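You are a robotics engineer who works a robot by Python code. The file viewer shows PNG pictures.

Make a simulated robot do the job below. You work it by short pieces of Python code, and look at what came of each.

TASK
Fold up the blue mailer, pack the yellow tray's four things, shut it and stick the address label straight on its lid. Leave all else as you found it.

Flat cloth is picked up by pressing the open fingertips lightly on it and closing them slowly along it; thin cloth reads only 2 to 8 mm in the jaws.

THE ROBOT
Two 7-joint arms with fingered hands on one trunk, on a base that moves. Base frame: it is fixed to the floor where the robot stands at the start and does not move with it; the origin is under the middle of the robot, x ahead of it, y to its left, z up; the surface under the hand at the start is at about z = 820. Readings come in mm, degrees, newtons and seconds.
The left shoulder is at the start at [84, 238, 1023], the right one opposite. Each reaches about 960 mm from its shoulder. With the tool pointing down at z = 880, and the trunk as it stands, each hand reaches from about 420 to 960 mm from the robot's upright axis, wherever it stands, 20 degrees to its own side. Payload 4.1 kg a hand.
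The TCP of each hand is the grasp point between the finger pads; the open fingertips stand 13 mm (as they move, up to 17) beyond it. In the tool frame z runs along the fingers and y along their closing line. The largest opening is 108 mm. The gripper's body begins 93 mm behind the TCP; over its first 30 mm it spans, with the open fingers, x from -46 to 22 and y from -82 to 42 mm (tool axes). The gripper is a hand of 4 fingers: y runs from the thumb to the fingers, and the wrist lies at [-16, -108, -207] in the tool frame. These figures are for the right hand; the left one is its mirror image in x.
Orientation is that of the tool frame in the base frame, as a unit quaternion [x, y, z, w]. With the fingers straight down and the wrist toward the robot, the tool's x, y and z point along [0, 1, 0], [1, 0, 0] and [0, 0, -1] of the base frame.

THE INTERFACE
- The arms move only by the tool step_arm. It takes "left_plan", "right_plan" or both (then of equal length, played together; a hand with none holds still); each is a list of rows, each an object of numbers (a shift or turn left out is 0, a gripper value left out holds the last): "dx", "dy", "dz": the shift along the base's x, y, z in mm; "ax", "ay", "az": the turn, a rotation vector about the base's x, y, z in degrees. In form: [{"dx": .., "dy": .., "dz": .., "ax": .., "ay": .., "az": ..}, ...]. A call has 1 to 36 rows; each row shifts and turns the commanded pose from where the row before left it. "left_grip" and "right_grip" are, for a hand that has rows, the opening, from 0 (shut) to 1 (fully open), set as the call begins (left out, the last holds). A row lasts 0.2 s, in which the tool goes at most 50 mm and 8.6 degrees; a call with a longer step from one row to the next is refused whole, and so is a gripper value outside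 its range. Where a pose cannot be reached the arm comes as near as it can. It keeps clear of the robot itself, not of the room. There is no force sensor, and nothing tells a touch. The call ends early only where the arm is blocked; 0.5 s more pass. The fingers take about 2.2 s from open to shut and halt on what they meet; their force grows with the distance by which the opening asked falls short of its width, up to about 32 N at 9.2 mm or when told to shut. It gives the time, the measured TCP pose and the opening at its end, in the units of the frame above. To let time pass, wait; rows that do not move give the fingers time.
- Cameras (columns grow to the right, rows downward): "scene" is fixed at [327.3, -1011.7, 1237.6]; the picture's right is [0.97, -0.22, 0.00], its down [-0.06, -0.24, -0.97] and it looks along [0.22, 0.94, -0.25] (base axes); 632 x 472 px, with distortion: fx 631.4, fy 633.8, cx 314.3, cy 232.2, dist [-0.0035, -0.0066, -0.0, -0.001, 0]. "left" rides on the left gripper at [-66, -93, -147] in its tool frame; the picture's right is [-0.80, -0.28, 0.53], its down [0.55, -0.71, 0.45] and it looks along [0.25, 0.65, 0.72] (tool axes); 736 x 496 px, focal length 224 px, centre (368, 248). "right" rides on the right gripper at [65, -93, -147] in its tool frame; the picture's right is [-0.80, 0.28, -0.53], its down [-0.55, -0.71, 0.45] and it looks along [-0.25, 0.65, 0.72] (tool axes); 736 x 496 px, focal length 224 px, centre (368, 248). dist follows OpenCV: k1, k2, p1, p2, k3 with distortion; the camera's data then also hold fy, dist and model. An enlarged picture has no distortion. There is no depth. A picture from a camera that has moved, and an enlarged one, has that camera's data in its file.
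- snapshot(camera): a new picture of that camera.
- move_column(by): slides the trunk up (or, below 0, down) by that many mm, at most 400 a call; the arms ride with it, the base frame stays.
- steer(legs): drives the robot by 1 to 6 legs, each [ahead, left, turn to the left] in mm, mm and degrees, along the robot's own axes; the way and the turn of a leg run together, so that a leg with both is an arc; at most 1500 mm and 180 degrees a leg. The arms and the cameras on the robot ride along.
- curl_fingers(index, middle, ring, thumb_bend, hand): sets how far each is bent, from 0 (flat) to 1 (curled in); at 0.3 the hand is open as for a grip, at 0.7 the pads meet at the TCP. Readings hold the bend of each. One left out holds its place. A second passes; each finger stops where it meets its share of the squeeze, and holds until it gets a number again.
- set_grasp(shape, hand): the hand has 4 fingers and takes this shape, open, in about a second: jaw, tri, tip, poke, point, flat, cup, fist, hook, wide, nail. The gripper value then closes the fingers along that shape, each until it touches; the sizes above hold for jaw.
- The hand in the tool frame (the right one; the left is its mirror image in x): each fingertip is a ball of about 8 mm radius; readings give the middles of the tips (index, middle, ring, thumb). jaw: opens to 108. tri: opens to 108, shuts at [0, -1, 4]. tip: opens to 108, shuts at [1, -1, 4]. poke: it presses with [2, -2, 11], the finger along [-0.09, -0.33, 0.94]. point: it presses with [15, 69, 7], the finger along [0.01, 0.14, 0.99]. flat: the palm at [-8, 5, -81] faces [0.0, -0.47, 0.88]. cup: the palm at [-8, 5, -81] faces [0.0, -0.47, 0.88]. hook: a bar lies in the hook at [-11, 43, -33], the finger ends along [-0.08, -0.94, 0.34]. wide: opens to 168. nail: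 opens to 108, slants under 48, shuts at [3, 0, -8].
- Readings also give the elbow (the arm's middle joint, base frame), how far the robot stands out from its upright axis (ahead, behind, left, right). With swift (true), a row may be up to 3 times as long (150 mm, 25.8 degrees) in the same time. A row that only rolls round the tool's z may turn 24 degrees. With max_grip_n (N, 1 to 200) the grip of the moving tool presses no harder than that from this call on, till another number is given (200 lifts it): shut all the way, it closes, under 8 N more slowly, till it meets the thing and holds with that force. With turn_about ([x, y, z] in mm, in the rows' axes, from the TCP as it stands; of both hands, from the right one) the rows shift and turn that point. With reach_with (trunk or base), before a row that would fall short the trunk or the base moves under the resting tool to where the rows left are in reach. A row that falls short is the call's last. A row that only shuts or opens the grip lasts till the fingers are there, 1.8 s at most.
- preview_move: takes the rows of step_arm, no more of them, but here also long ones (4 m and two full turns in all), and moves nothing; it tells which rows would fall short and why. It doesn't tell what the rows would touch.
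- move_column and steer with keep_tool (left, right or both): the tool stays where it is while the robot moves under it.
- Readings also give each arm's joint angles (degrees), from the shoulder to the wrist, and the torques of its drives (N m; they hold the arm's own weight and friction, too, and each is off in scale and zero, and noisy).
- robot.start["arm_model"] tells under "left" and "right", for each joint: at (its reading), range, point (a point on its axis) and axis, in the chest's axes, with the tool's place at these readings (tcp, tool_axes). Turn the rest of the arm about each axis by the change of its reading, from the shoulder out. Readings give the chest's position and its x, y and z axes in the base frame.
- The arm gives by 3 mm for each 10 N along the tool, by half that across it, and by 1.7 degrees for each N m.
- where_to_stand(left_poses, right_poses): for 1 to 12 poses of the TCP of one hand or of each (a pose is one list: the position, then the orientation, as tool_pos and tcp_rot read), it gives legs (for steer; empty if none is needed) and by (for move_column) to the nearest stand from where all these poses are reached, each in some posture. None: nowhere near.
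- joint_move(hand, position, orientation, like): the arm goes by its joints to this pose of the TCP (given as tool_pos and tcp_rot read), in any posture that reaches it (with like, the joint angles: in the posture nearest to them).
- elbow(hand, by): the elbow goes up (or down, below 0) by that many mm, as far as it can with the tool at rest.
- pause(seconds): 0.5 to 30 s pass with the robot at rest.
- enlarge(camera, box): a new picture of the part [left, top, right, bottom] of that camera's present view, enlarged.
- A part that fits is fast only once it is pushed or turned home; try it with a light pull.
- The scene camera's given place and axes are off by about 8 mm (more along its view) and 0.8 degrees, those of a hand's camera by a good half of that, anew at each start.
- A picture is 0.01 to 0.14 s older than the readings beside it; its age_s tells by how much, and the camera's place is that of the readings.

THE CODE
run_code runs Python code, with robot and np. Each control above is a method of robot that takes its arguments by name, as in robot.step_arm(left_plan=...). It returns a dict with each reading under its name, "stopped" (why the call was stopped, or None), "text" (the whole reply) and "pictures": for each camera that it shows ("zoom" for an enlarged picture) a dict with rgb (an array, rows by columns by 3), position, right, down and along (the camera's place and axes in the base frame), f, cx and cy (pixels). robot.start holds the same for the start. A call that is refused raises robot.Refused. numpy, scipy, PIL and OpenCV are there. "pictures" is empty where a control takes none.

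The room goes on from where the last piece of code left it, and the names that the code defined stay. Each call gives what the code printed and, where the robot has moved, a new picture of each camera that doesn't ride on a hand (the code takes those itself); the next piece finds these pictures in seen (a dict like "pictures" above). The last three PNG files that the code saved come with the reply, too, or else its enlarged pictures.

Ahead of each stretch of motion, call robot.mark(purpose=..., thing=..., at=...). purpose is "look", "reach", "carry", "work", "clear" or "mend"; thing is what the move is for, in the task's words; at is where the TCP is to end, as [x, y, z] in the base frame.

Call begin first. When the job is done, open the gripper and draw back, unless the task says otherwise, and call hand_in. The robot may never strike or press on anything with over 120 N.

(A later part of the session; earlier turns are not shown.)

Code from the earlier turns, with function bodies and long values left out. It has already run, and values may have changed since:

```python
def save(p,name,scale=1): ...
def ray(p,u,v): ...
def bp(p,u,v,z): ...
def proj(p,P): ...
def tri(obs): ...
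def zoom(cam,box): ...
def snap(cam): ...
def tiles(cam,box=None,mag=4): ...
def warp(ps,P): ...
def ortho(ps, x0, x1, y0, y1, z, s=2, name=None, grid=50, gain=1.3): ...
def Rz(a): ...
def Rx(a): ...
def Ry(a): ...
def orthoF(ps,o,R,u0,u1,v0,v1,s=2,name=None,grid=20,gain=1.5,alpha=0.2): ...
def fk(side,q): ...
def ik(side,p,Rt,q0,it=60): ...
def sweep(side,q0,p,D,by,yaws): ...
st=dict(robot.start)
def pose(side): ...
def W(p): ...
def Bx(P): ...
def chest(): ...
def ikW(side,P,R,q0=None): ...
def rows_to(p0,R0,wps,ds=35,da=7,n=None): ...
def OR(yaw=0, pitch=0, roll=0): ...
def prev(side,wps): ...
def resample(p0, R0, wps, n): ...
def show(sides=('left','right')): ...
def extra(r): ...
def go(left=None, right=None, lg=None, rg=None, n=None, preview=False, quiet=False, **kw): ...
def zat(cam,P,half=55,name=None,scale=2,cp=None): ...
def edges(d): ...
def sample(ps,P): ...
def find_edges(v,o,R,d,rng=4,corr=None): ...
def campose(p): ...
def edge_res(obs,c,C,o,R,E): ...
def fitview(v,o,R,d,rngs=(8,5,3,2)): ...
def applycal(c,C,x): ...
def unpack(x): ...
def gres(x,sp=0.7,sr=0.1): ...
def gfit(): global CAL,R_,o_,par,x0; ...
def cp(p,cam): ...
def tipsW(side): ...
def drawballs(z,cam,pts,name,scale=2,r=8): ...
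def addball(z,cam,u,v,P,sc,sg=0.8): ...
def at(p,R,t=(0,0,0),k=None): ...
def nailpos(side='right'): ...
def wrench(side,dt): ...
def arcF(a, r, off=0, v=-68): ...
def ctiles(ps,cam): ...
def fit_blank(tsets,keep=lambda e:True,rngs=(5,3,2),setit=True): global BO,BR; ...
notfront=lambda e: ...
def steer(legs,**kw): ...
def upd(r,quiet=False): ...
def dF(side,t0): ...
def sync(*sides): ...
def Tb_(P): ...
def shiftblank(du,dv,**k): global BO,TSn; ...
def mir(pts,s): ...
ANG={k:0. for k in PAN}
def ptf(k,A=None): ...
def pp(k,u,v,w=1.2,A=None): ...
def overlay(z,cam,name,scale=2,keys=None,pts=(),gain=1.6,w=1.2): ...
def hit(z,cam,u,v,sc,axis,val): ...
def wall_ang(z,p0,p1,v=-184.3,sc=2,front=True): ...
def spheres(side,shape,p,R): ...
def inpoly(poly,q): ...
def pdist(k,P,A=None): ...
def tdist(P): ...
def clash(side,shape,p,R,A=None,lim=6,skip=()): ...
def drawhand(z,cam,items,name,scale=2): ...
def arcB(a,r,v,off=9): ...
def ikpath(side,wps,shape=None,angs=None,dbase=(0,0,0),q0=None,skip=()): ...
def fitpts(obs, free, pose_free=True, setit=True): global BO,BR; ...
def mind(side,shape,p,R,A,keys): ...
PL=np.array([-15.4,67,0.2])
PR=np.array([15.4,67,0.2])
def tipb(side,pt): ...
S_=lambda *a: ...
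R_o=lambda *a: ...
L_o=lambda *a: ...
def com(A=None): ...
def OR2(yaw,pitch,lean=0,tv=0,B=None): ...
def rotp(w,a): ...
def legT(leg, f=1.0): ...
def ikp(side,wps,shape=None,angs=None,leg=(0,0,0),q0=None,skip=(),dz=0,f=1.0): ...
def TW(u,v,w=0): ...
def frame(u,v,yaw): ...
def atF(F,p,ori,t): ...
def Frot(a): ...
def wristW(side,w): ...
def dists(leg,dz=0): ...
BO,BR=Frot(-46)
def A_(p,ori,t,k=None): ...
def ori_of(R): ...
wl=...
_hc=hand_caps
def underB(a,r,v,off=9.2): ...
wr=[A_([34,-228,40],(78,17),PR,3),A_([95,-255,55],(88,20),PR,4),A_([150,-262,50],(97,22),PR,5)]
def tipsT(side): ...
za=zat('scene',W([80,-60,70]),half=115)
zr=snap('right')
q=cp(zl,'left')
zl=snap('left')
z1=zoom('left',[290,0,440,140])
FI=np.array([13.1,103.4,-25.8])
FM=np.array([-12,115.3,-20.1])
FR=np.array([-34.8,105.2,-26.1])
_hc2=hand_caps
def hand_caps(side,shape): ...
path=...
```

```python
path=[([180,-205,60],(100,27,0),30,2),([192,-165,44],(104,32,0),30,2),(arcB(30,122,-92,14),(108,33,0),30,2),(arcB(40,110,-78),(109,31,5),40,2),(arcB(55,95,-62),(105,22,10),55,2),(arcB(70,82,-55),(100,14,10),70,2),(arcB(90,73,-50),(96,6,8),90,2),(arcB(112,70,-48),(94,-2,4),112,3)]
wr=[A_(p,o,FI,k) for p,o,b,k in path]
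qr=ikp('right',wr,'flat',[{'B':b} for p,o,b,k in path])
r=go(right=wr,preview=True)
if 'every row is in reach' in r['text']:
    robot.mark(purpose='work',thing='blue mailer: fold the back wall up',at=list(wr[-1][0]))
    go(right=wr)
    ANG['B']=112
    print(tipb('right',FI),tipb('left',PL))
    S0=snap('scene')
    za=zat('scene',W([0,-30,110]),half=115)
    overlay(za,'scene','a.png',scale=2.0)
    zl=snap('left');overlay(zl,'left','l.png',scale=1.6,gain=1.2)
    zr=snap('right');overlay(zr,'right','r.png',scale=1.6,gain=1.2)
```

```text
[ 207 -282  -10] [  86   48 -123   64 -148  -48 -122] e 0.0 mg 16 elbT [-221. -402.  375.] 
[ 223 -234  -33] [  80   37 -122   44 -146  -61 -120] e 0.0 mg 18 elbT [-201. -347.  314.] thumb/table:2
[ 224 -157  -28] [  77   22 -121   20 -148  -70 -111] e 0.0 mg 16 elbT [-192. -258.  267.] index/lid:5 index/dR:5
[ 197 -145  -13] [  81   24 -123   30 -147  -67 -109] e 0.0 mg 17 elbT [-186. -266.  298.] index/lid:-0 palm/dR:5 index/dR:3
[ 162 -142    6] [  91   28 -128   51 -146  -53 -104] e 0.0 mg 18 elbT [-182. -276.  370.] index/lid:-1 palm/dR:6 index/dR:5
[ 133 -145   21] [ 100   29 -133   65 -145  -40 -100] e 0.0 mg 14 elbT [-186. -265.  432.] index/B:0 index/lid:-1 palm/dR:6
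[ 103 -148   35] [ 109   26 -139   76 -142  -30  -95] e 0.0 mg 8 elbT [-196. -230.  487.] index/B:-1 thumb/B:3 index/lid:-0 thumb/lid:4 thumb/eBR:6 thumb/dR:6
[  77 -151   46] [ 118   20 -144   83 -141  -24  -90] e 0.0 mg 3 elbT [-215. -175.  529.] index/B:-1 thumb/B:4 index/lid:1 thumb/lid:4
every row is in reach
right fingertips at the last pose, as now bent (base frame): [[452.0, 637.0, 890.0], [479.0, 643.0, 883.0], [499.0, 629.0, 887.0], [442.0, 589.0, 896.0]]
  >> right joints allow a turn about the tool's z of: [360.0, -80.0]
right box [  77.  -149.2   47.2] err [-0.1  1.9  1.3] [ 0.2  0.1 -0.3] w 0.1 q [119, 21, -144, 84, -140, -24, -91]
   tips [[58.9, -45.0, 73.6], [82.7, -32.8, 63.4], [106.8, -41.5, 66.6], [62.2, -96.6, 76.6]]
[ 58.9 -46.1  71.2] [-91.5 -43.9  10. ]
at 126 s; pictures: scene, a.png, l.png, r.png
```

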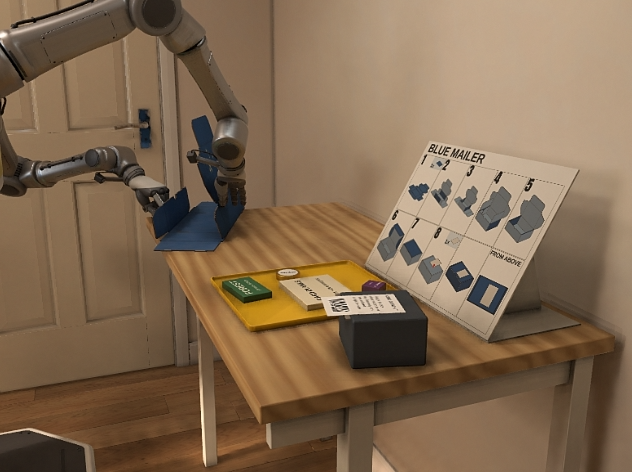

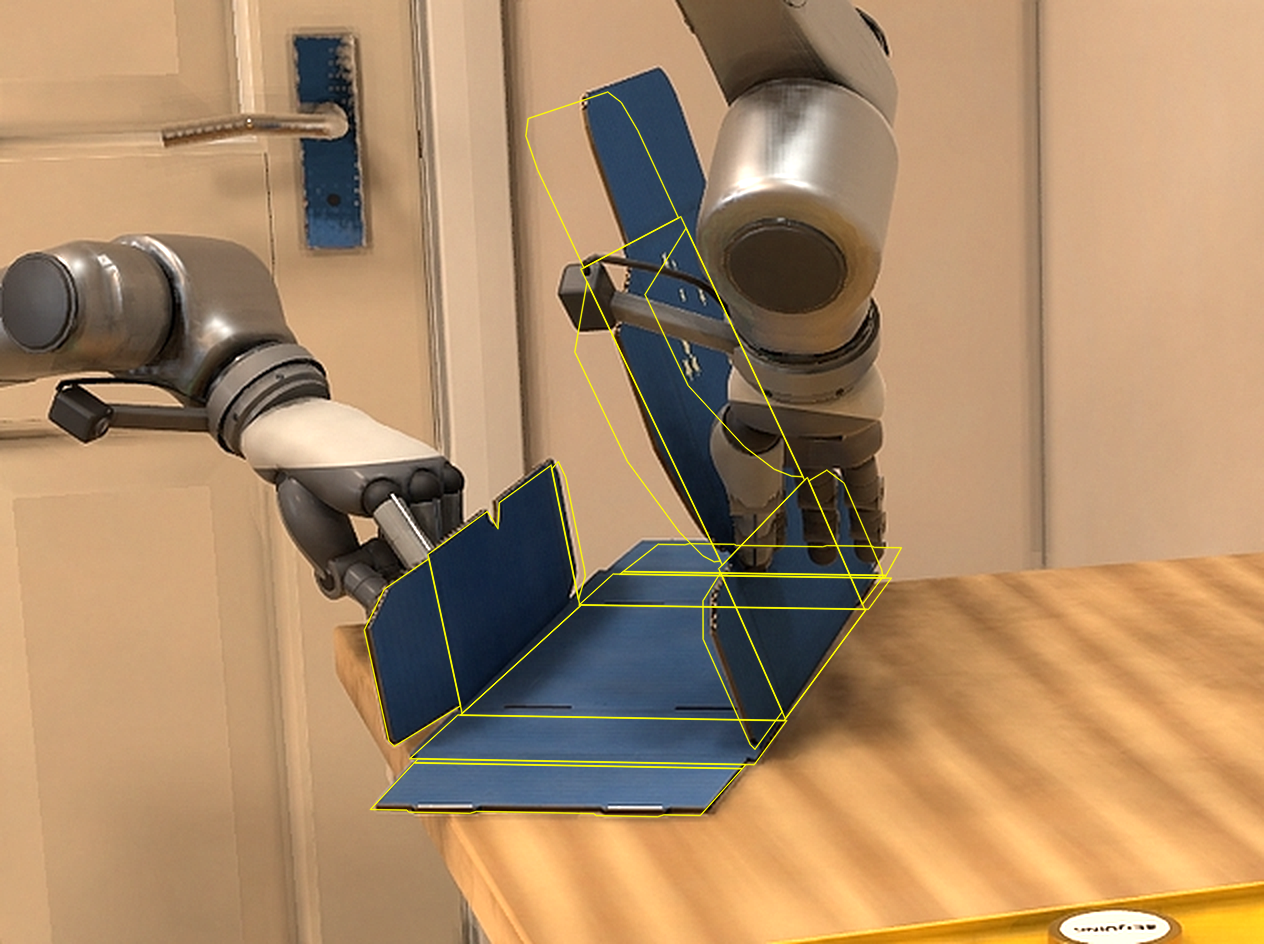

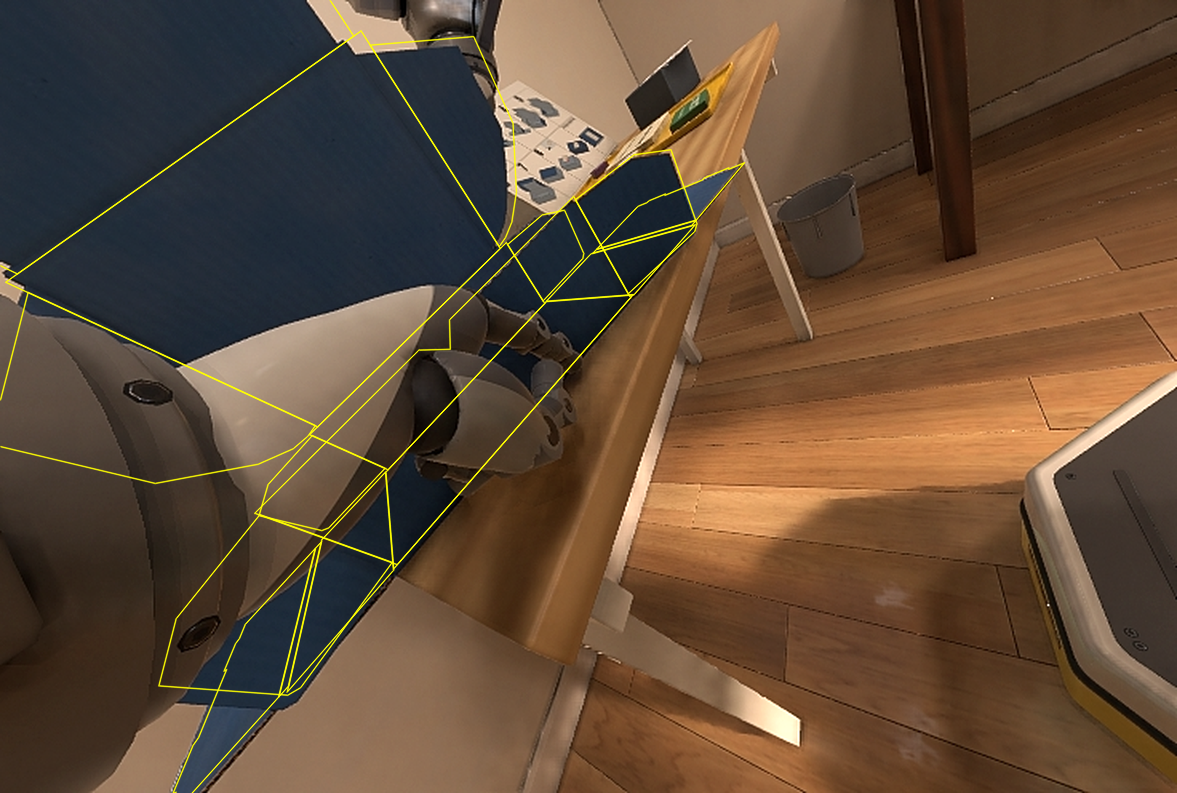

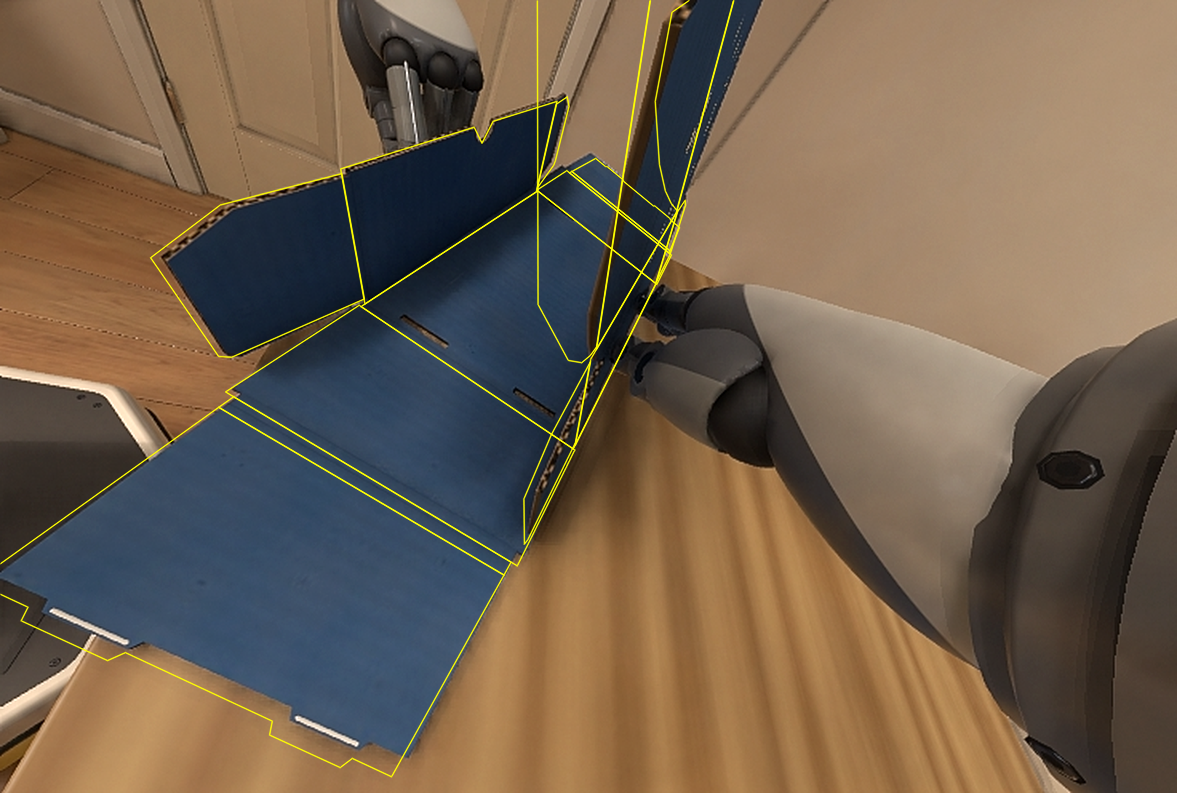

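```python
obs=[S_(374,807,'IR',-70.5,-273.8,1.2),S_(711,812,'IR',70.5,-273.8,1.2),S_(643,541,'IL',-70.5,273.8,1.2),S_(366,627,'eFR',-135.2,-184.3,1.2),S_(549,462,'F',-153,113,1.2),S_(584,100,'T',373,-80,1.2),S_(660,68,'T',373,80,1.2),S_(714,637,'eBR',135.2,-184.3,1.2),S_(613,330,'dR',271.8,-171.9,1.2),
R_o(408,756,'IR',70.5,-273.8,1.2),R_o(236,391,'SR',-77.5,-193,2.4),R_o(163,258,'eFR',-135.2,-184.3,1.2),R_o(590,153,'IL',-70.5,273.8,1.2),R_o(401,317,'base',-55,-109,2.4),R_o(556,414,'base',55,-109,2.4)]
fitpts(obs,['B','lid','F','eFR','dR'])
path=[(arcB(122,70,-48),(93,0,3),122,2),(arcB(132,70,-48),(92,0,2),132,2),(arcB(141,70,-48),(92,0,2),141,2)]
sync('right')
wr=[A_(p,o,FI,k) for p,o,b,k in path]
qr=ikp('right',wr,'flat',[{'B':b} for p,o,b,k in path])
r=go(right=wr,preview=True)
tq0=np.array(st['right_joint torques'])
if 'every row is in reach' in r['text']:
    robot.mark(purpose='work',thing='blue mailer: fold the back wall past upright so it stays',at=list(wr[-1][0]))
    go(right=wr)
    ANG['B']=140
    print(tipb('right',FI),tipb('left',PL),tipsT('right'))
    S0=snap('scene')
    za=zat('scene',W([-20,-30,80]),half=105)
    overlay(za,'scene','a.png',scale=2.0)
    zr=snap('right');overlay(zr,'right','r.png',scale=1.6,gain=1.2)
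```

```text
shift [-3.1  4.3  1.2] {'B': 109.0, 'lid': -2.3, 'F': 84.0, 'eFR': -12.1, 'dR': 0.2} res [1.6 1.  0.9 0.7 0.5 2.3 1.5 1.5 2.8 0.4 1.1 1.  0.4 1.  1.2]
[  64 -151   39] [ 117   22 -141   85 -138  -20  -96] e 0.0 mg 6 elbT [-212. -183.  526.] index/B:-1 thumb/B:3 index/lid:1 thumb/lid:3 thumb/dR:6
[  52 -151   33] [ 117   22 -140   88 -135  -16  -99] e 0.0 mg 7 elbT [-212. -184.  526.] index/B:-1 thumb/B:2 index/lid:1 thumb/lid:3 thumb/dR:6
[  43 -151   26] [ 117   22 -139   89 -134  -15 -100] e 0.0 mg 8 elbT [-210. -185.  522.] index/B:-1 thumb/B:3 index/lid:1 thumb/lid:4
every row is in reach
right fingertips at the last pose, as now bent (base frame): [[421.0, 651.0, 873.0], [447.0, 655.0, 865.0], [468.0, 641.0, 869.0], [409.0, 600.0, 875.0]]
  >> right joints allow a turn about the tool's z of: [360.0, -90.0]
right box [  45.  -151.5   26.3] err [ 1.6 -0.6  0.4] [ 0.2 -0.  -0.2] w 103.8 q [116, 24, -138, 90, -137, -13, -98]
   tips [[30.0, -47.6, 54.4], [54.0, -35.9, 46.5], [77.7, -45.6, 50.2], [30.4, -97.6, 58.7]]
[ 29.5 -48.6  53. ] [-88.5 -47.8  11.9] [[ 12.6 104.4 -27.2]
 [-12.  115.3 -20.1]
 [-35.2 104.9 -24.7]
 [ 14.   54.4 -31.7]]
at 127 s; pictures: scene, a.png, r.png
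```

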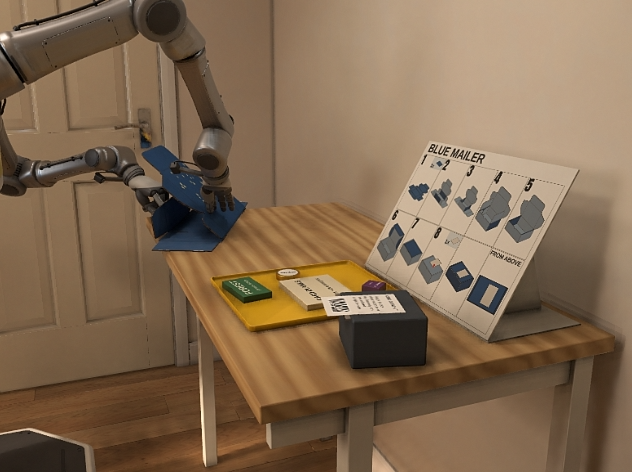

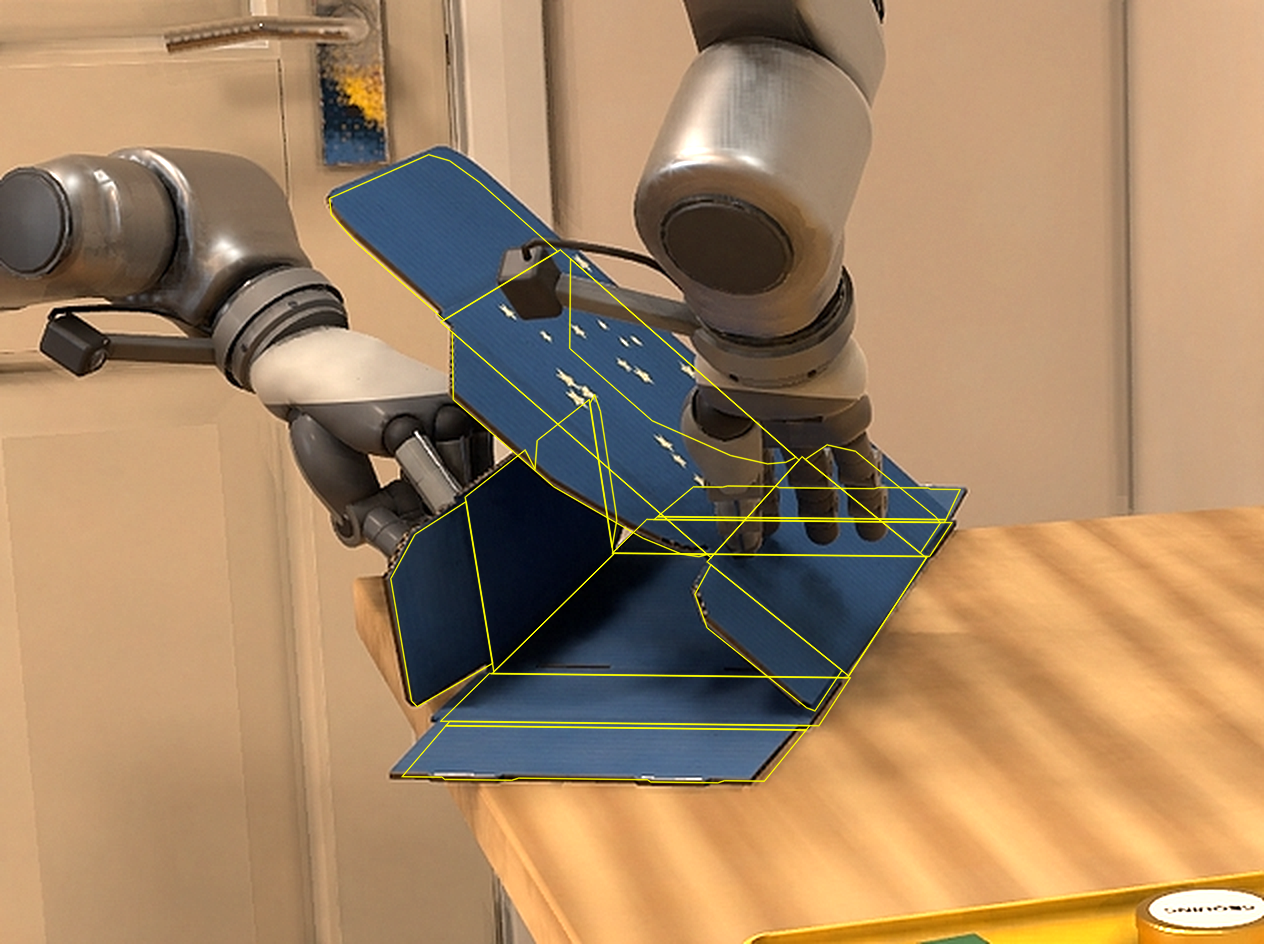

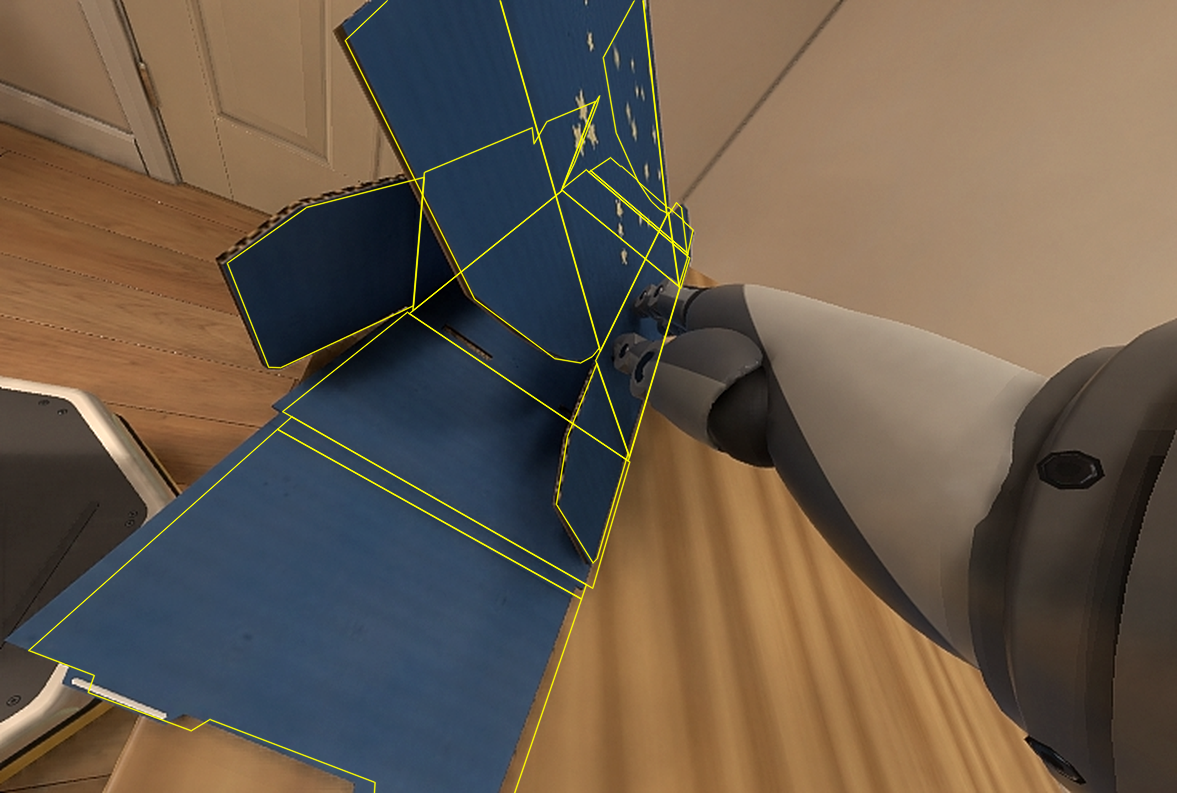

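```python
wr=[A_(arcB(146,70,-48),(92,0,2),FI,1),A_(arcB(151,70,-48),(92,0,2),FI,2)]
tq0=np.array(st['right_joint torques'])
go(right=wr)
print(tipb('right',FI),tipb('left',PL),tipsT('right'),dF('right',tq0))
S0=snap('scene')
za=zat('scene',W([-20,-30,80]),half=105)
ANG['B']=146
overlay(za,'scene','a.png',scale=2.0)
zr=snap('right');overlay(zr,'right','r.png',scale=1.6,gain=1.2)
```

```text
>> right joints allow a turn about the tool's z of: [360.0, -90.0]
right box [  38.2 -151.4   19.3] err [ 3.  -0.6  2.7] [ 1.2  0.3 -0.7] w 103.8 q [114, 25, -136, 91, -136, -11, -100]
   tips [[25.2, -47.7, 49.2], [48.4, -36.3, 41.4], [72.0, -46.3, 44.9], [24.1, -96.8, 54.2]]
[ 23.8 -48.9  47.8] [-89.9 -47.5  12. ] [[ 11.7 104.6 -27.2]
 [-12.  115.3 -20.1]
 [-35.2 104.9 -24.7]
 [ 14.2  55.7 -33.2]] [ -4.8   4.4 -10.6]
at 130 s; pictures: scene, a.png, r.png
```

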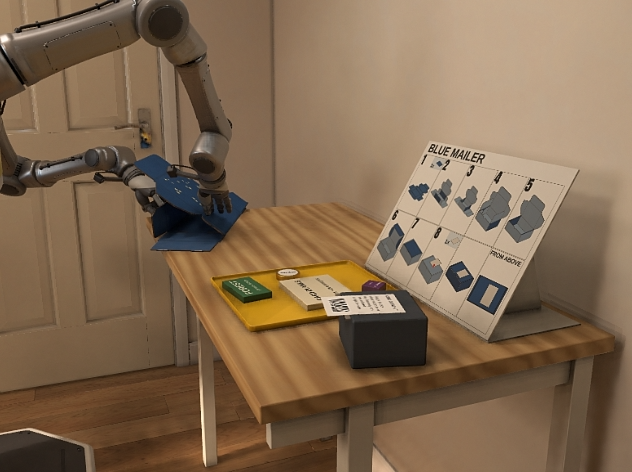

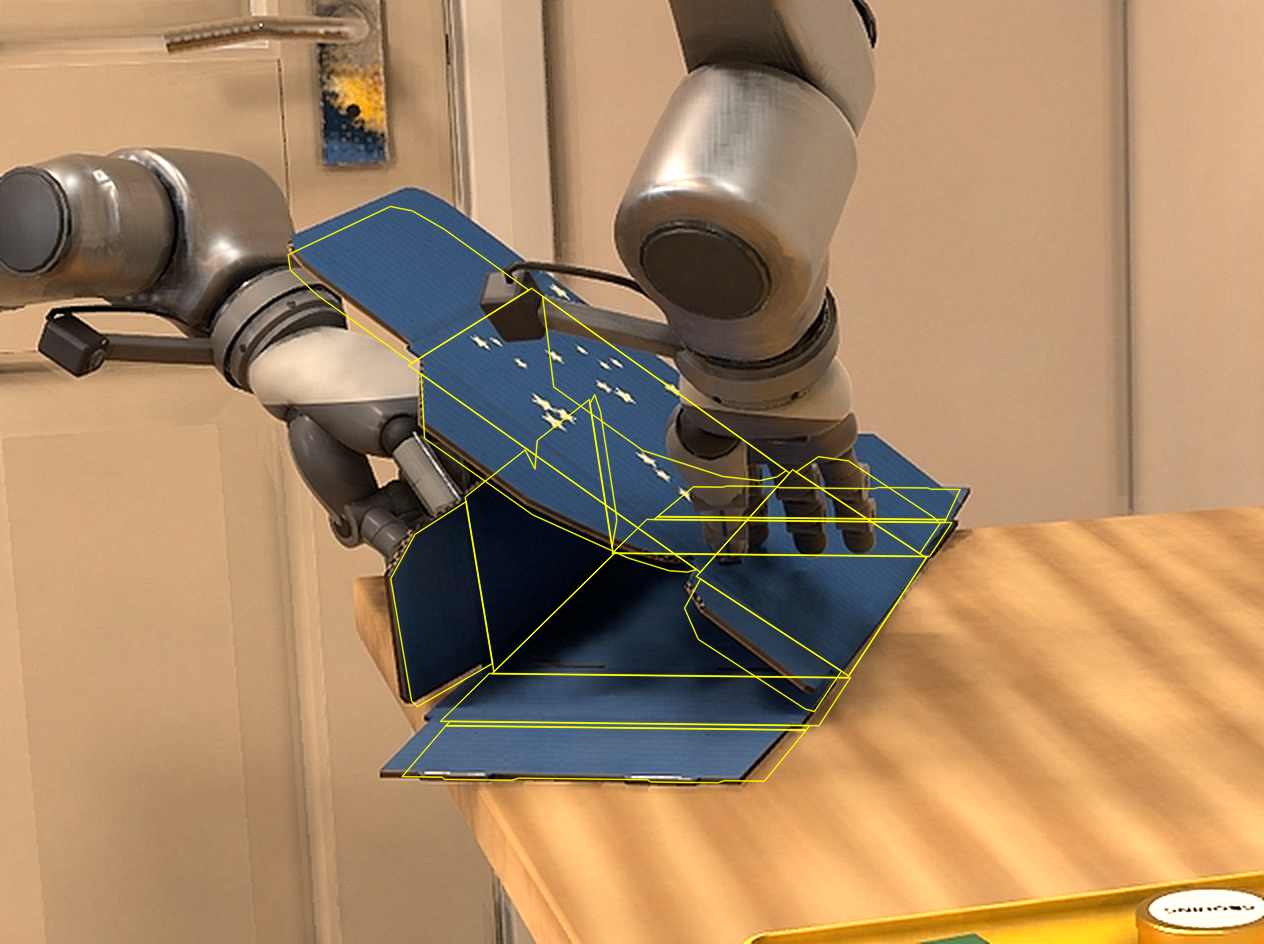

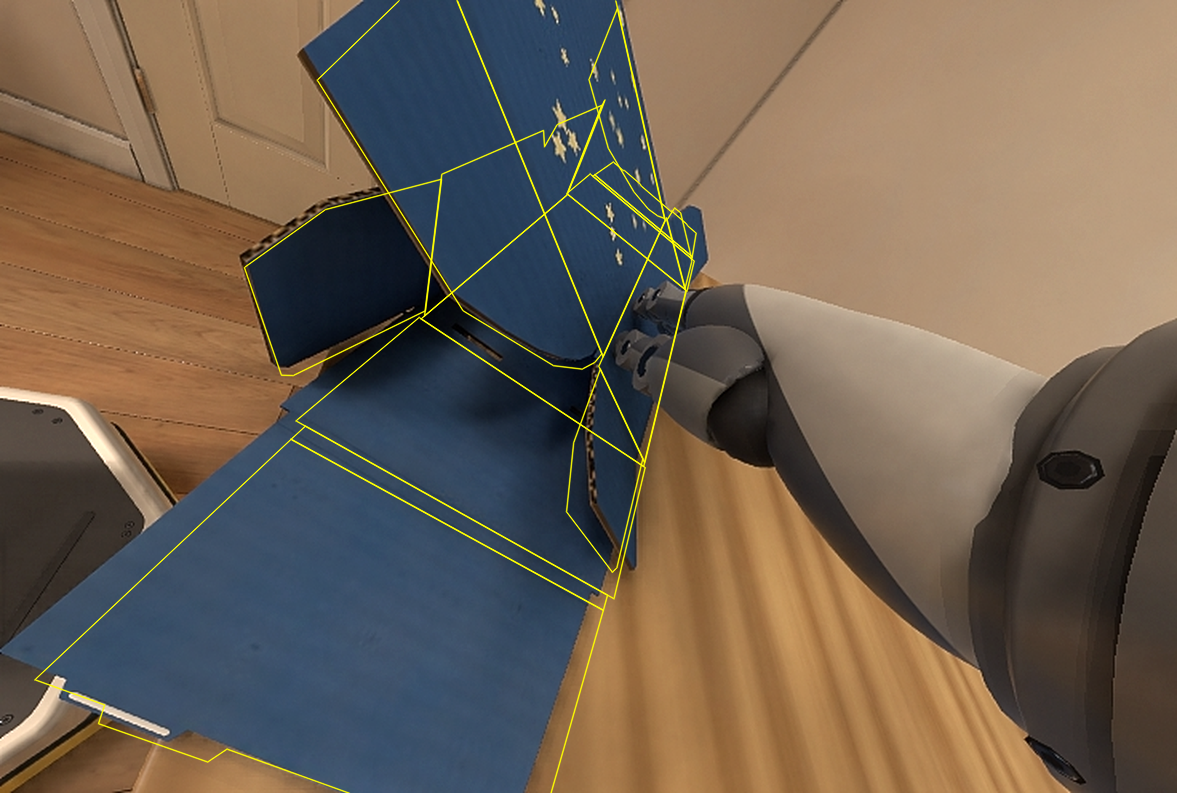

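```python
obs=[S_(381,775,'IR',-70.5,-273.8,1.2),S_(743,781,'IR',70.5,-273.8,1.2),S_(969,489,'IL',70.5,273.8,1.2),S_(387,574,'eFR',-135.2,-184.3,1.2),S_(291,244,'T',373,-80,1.2),S_(405,188,'T',373,80,1.2),S_(421,428,'dR',219+52.8,-171.9,1.2),
R_o(281,407,'SR',-77.5,-193,2.4),R_o(241,258,'eFR',-135.2,-184.3,1.2),R_o(299,53,'dR',271.8,-171.9,1.2)]
obs.pop(6)
fitpts(obs,['B','lid','F','eFR','dR'])
path=[(arcB(135,70,-50),(92,0,2),135,1),(arcB(118,70,-52),(93,1,3),118,2),(arcB(98,70,-60),(95,3,7),98,2),(arcB(76,66,-80),(96,3,14),80,2),([112,-125,45],(94,0,14),80,2)]
wr=[A_(p,o,FI,k) for p,o,b,k in path]
qr=ikp('right',wr,'flat',[{'B':b,'eBR':-10} for p,o,b,k in path])
r=go(right=wr,preview=True)
if 'every row is in reach' in r['text']:
    robot.mark(purpose='clear',thing='blue mailer: let the back wall stand',at=list(wr[-1][0]))
    go(right=wr)
    ANG.update(B=82,eBR=-10,eBL=-10)
    S0=snap('scene')
    za=zat('scene',W([0,-30,110]),half=115)
    overlay(za,'scene','a.png',scale=2.0)
    zr=snap('right');overlay(zr,'right','r.png',scale=1.6,gain=1.2)
    zl=snap('left');overlay(zl,'left','l.png',scale=1.6,gain=1.2)
```

```text
shift [-1.5 -0.7 -1.4] {'B': 148.1, 'lid': -7.2, 'F': 87.8, 'eFR': -11.8, 'dR': 1.1} res [0.2 0.5 0.6 0.1 1.8 1.5 0.4 0.2 0.3]
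[  49 -153   31] [ 117   23 -139   90 -133  -14 -100] e 0.0 mg 8 elbT [-213. -190.  527.] index/B:-1 thumb/B:2 index/lid:1 thumb/lid:3 thumb/dR:5
[  68 -154   39] [ 117   23 -140   87 -136  -18  -98] e 0.0 mg 7 elbT [-212. -197.  526.] index/B:-1 thumb/B:2 index/lid:1 thumb/lid:3 thumb/eBR:5 thumb/dR:4
[  93 -160   38] [ 113   26 -140   81 -141  -27  -95] e 0.0 mg 7 elbT [-203. -218.  506.] index/B:-1 thumb/B:3 index/lid:1 thumb/lid:5 thumb/eBR:3 thumb/dR:5
[ 116 -180   27] [ 108   27 -140   72 -147  -38  -89] e 0.0 mg 7 elbT [-193. -238.  475.] index/B:3 thumb/eBR:5
[ 125 -227   15] [ 108   30 -143   76 -148  -37  -90] e 0.0 mg 4 elbT [-196. -256.  480.] 
every row is in reach
right fingertips at the last pose, as now bent (base frame): [[478.0, 552.0, 865.0], [503.0, 558.0, 854.0], [524.0, 544.0, 852.0], [468.0, 503.0, 869.0]]
  >> right joints allow a turn about the tool's z of: [40.0, -80.0]
right box [ 126.1 -229.4   15.3] err [ 0.7 -2.2  0.2] [-0.2 -0.2  0.3] w 103.8 q [109, 30, -145, 77, -146, -38, -92]
   tips [[111.8, -127.1, 45.6], [134.1, -113.5, 33.5], [158.4, -122.1, 32.3], [115.8, -177.9, 48.3]]
at 133 s; pictures: scene, a.png, r.png, l.png
```

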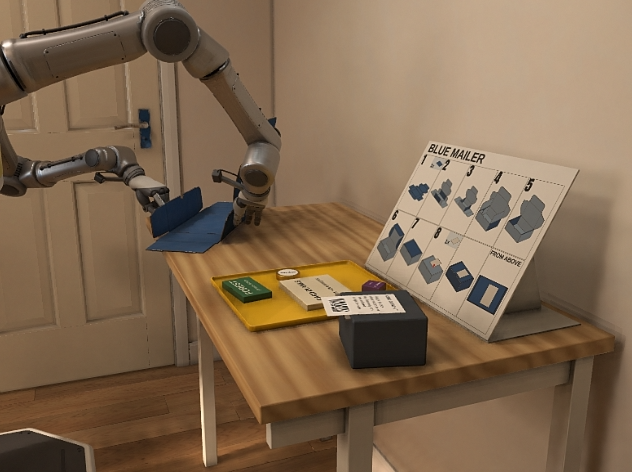

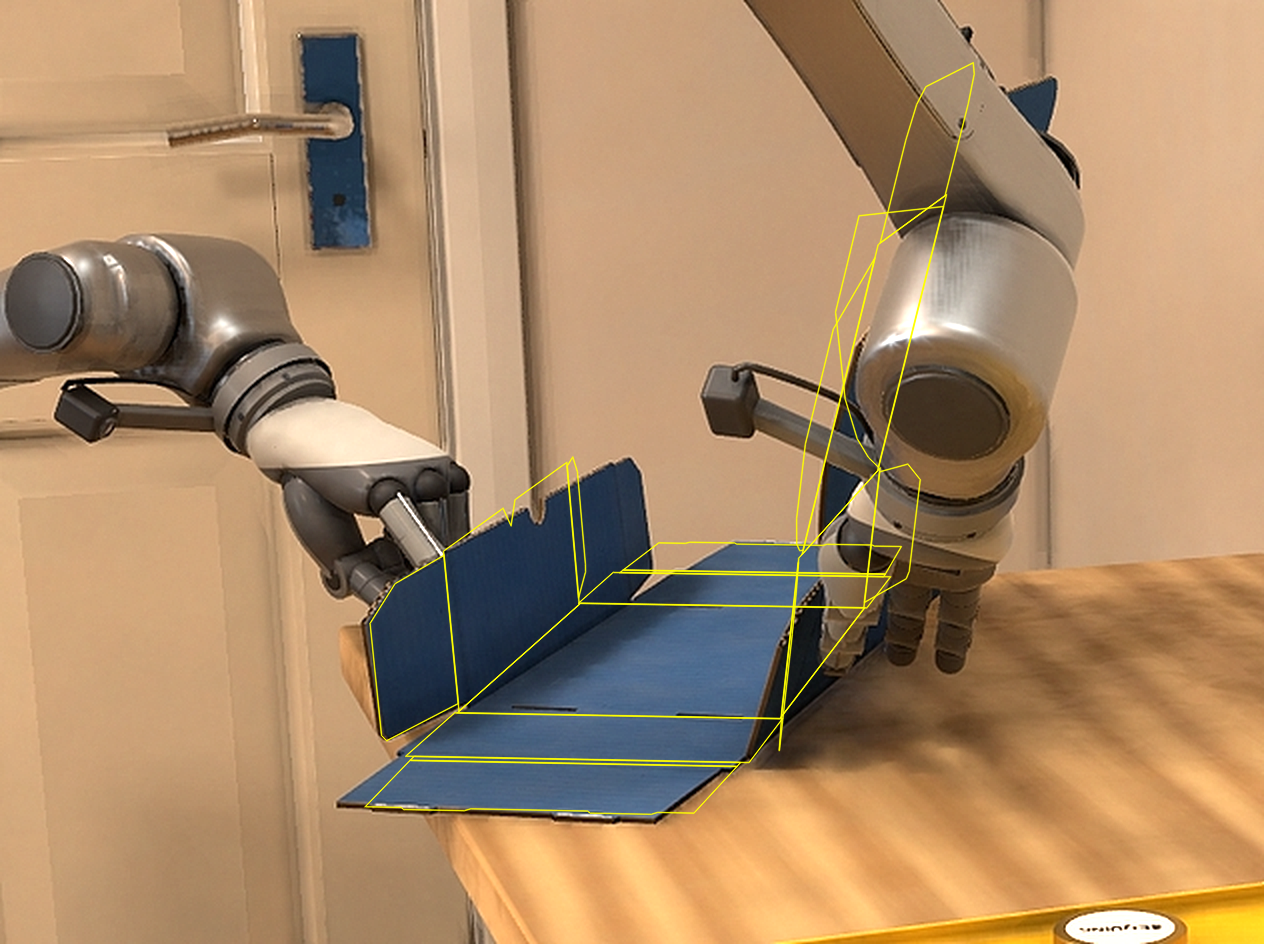

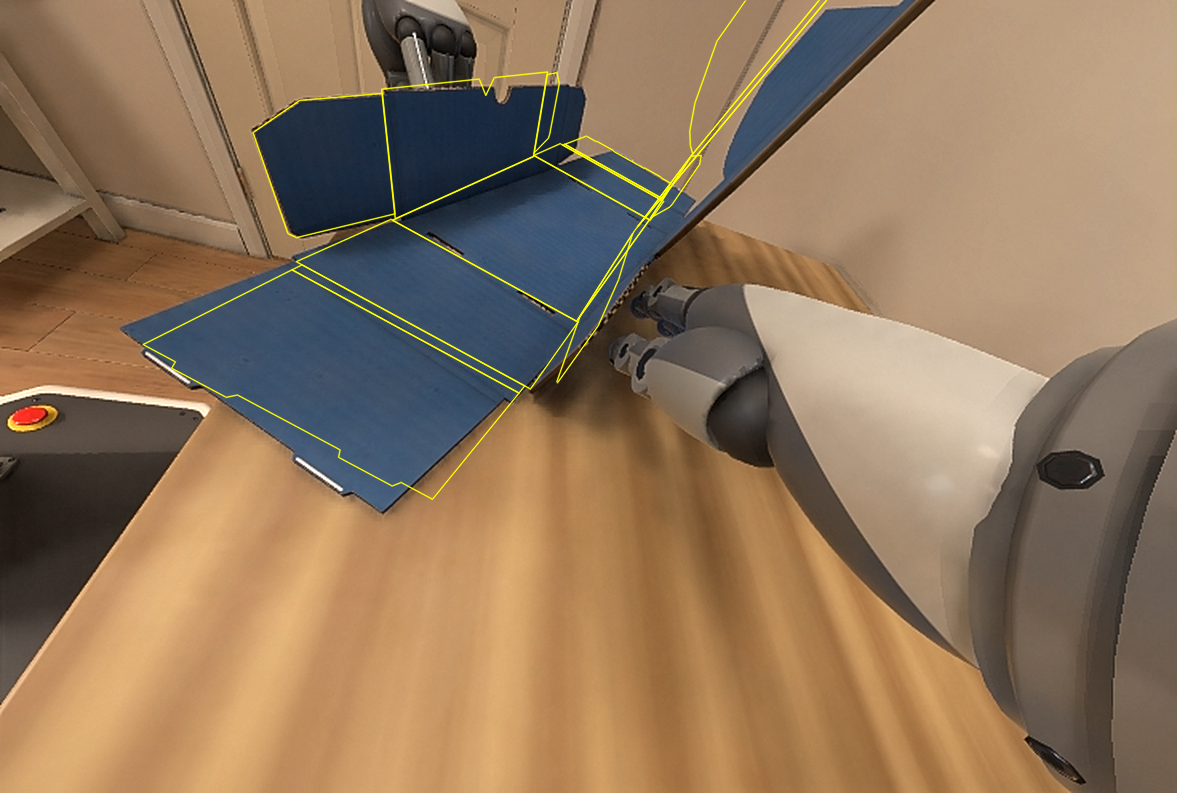

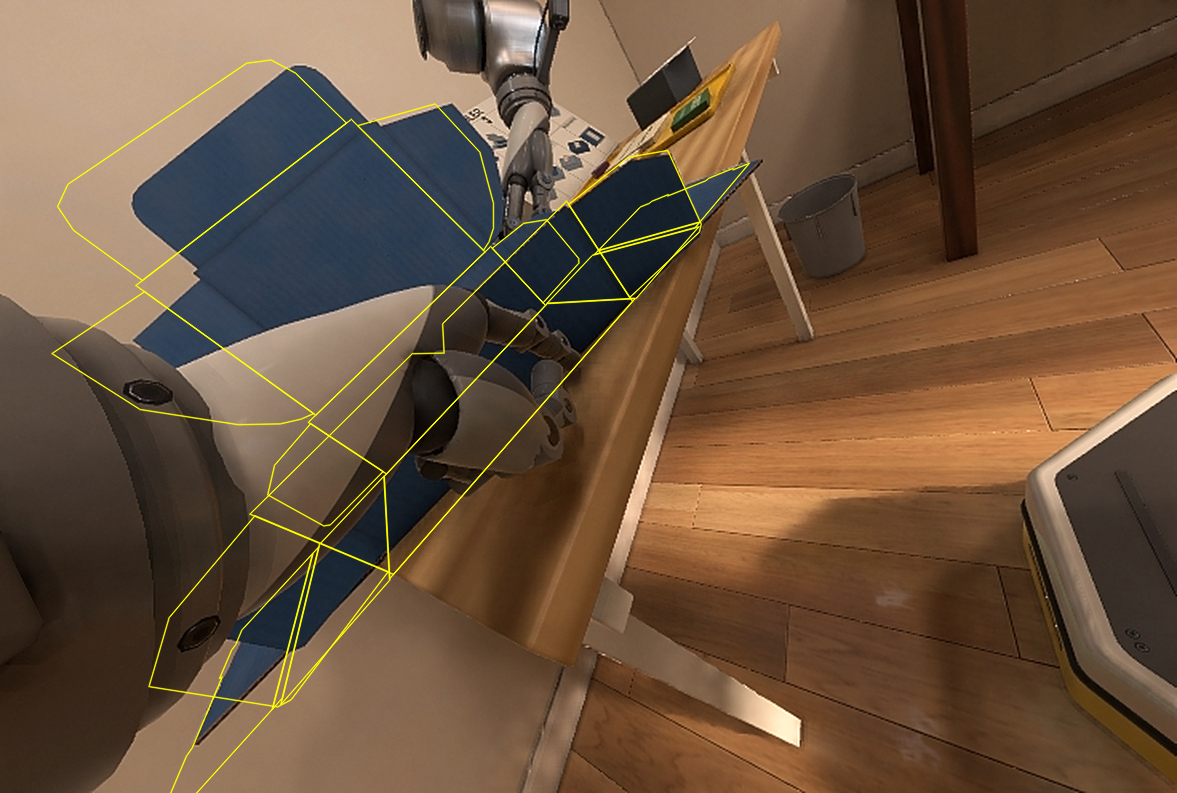

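```python
obs=[S_(338,805,'IR',-70.5,-273.8,1.2),S_(656,821,'IR',70.5,-273.8,1.2),S_(731,545,'IL',-70.5,273.8,1.2),S_(364,622,'eFR',-135.2,-184.3,1.2),S_(613,463,'F',-153,113,1.2),S_(783,641,'eBR',135.2,-184.3,1.2),S_(1053,77,'T',373,80,1.2),
R_o(121,329,'IR',-70.5,-273.8,1.2),R_o(383,512,'IR',70.5,-273.8,1.2),R_o(251,130,'eFR',-135.2,-184.3,1.2),R_o(612,151,'IL',-70.5,273.8,1.2),R_o(825,9,'dL',271.8,171.9,1.2),R_o(428,233,'base',-55,-109,2.4),R_o(568,85,'F',-153,113,1.2),
L_o(761,160,'IR',-70.5,-273.8,1.2),L_o(197,744,'IL',-70.5,273.8,1.2),L_o(452,104,'dR',271.8,-171.9,1.2),L_o(193,272,'lid',302,105,1.2),L_o(376,123,'lid',302,-105,1.2),L_o(133,342,'dL',271.8,171.9,1.2),L_o(494,157,'dR',219,-171.9,1.2)]
for i in range(2): fitpts(obs,['B','lid','F','eFR','dR','dL','eBR','T'])
print(Tb_(BO),np.degrees(np.arctan2(BR[1,0],BR[0,0]))-9.15)
overlay(za,'scene','a.png',scale=2.0);overlay(zl,'left','l.png',scale=1.6,gain=1.2);overlay(zr,'right','r.png',scale=1.6,gain=1.2)
print(tipb('right',FI),tipb('left',PL),clash('right','flat',*pose('right'),lim=15))
```

```text
shift [15.9 -8.1 -5.8] {'B': 69.4, 'lid': 4.8, 'F': 85.6, 'eFR': -10.9, 'dR': -3.5, 'dL': 36.1, 'eBR': -1.1, 'T': -1.2} res [0.2 0.6 1.  0.4 0.1 2.9 0.2 0.5 0.4 0.2 0.3 0.9 0.3 0.6 1.  1.2 2.2 1.2
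 1.4 0.9 2.8]
shift [ 0. -0. -0.] {'B': 69.3, 'lid': 4.9, 'F': 85.6, 'eFR': -10.9, 'dR': -3.5, 'dL': 36.2, 'eBR': -1.1, 'T': -1.2} res [0.2 0.6 1.1 0.4 0.1 2.9 0.2 0.5 0.4 0.2 0.3 1.  0.3 0.6 1.  1.2 2.2 1.2
 1.4 0.9 2.8]
[-31.33689489 165.68279852   0.        ] -30.800950230535264
[ 107.7 -108.7   44.9] [-96.9 -50.   10.6] index/B:4 index/lid:15 index/eBR:4 thumb/eBR:10 palm/dR:12 index/dR:9
at 133 s; pictures: a.png, l.png, r.png
```

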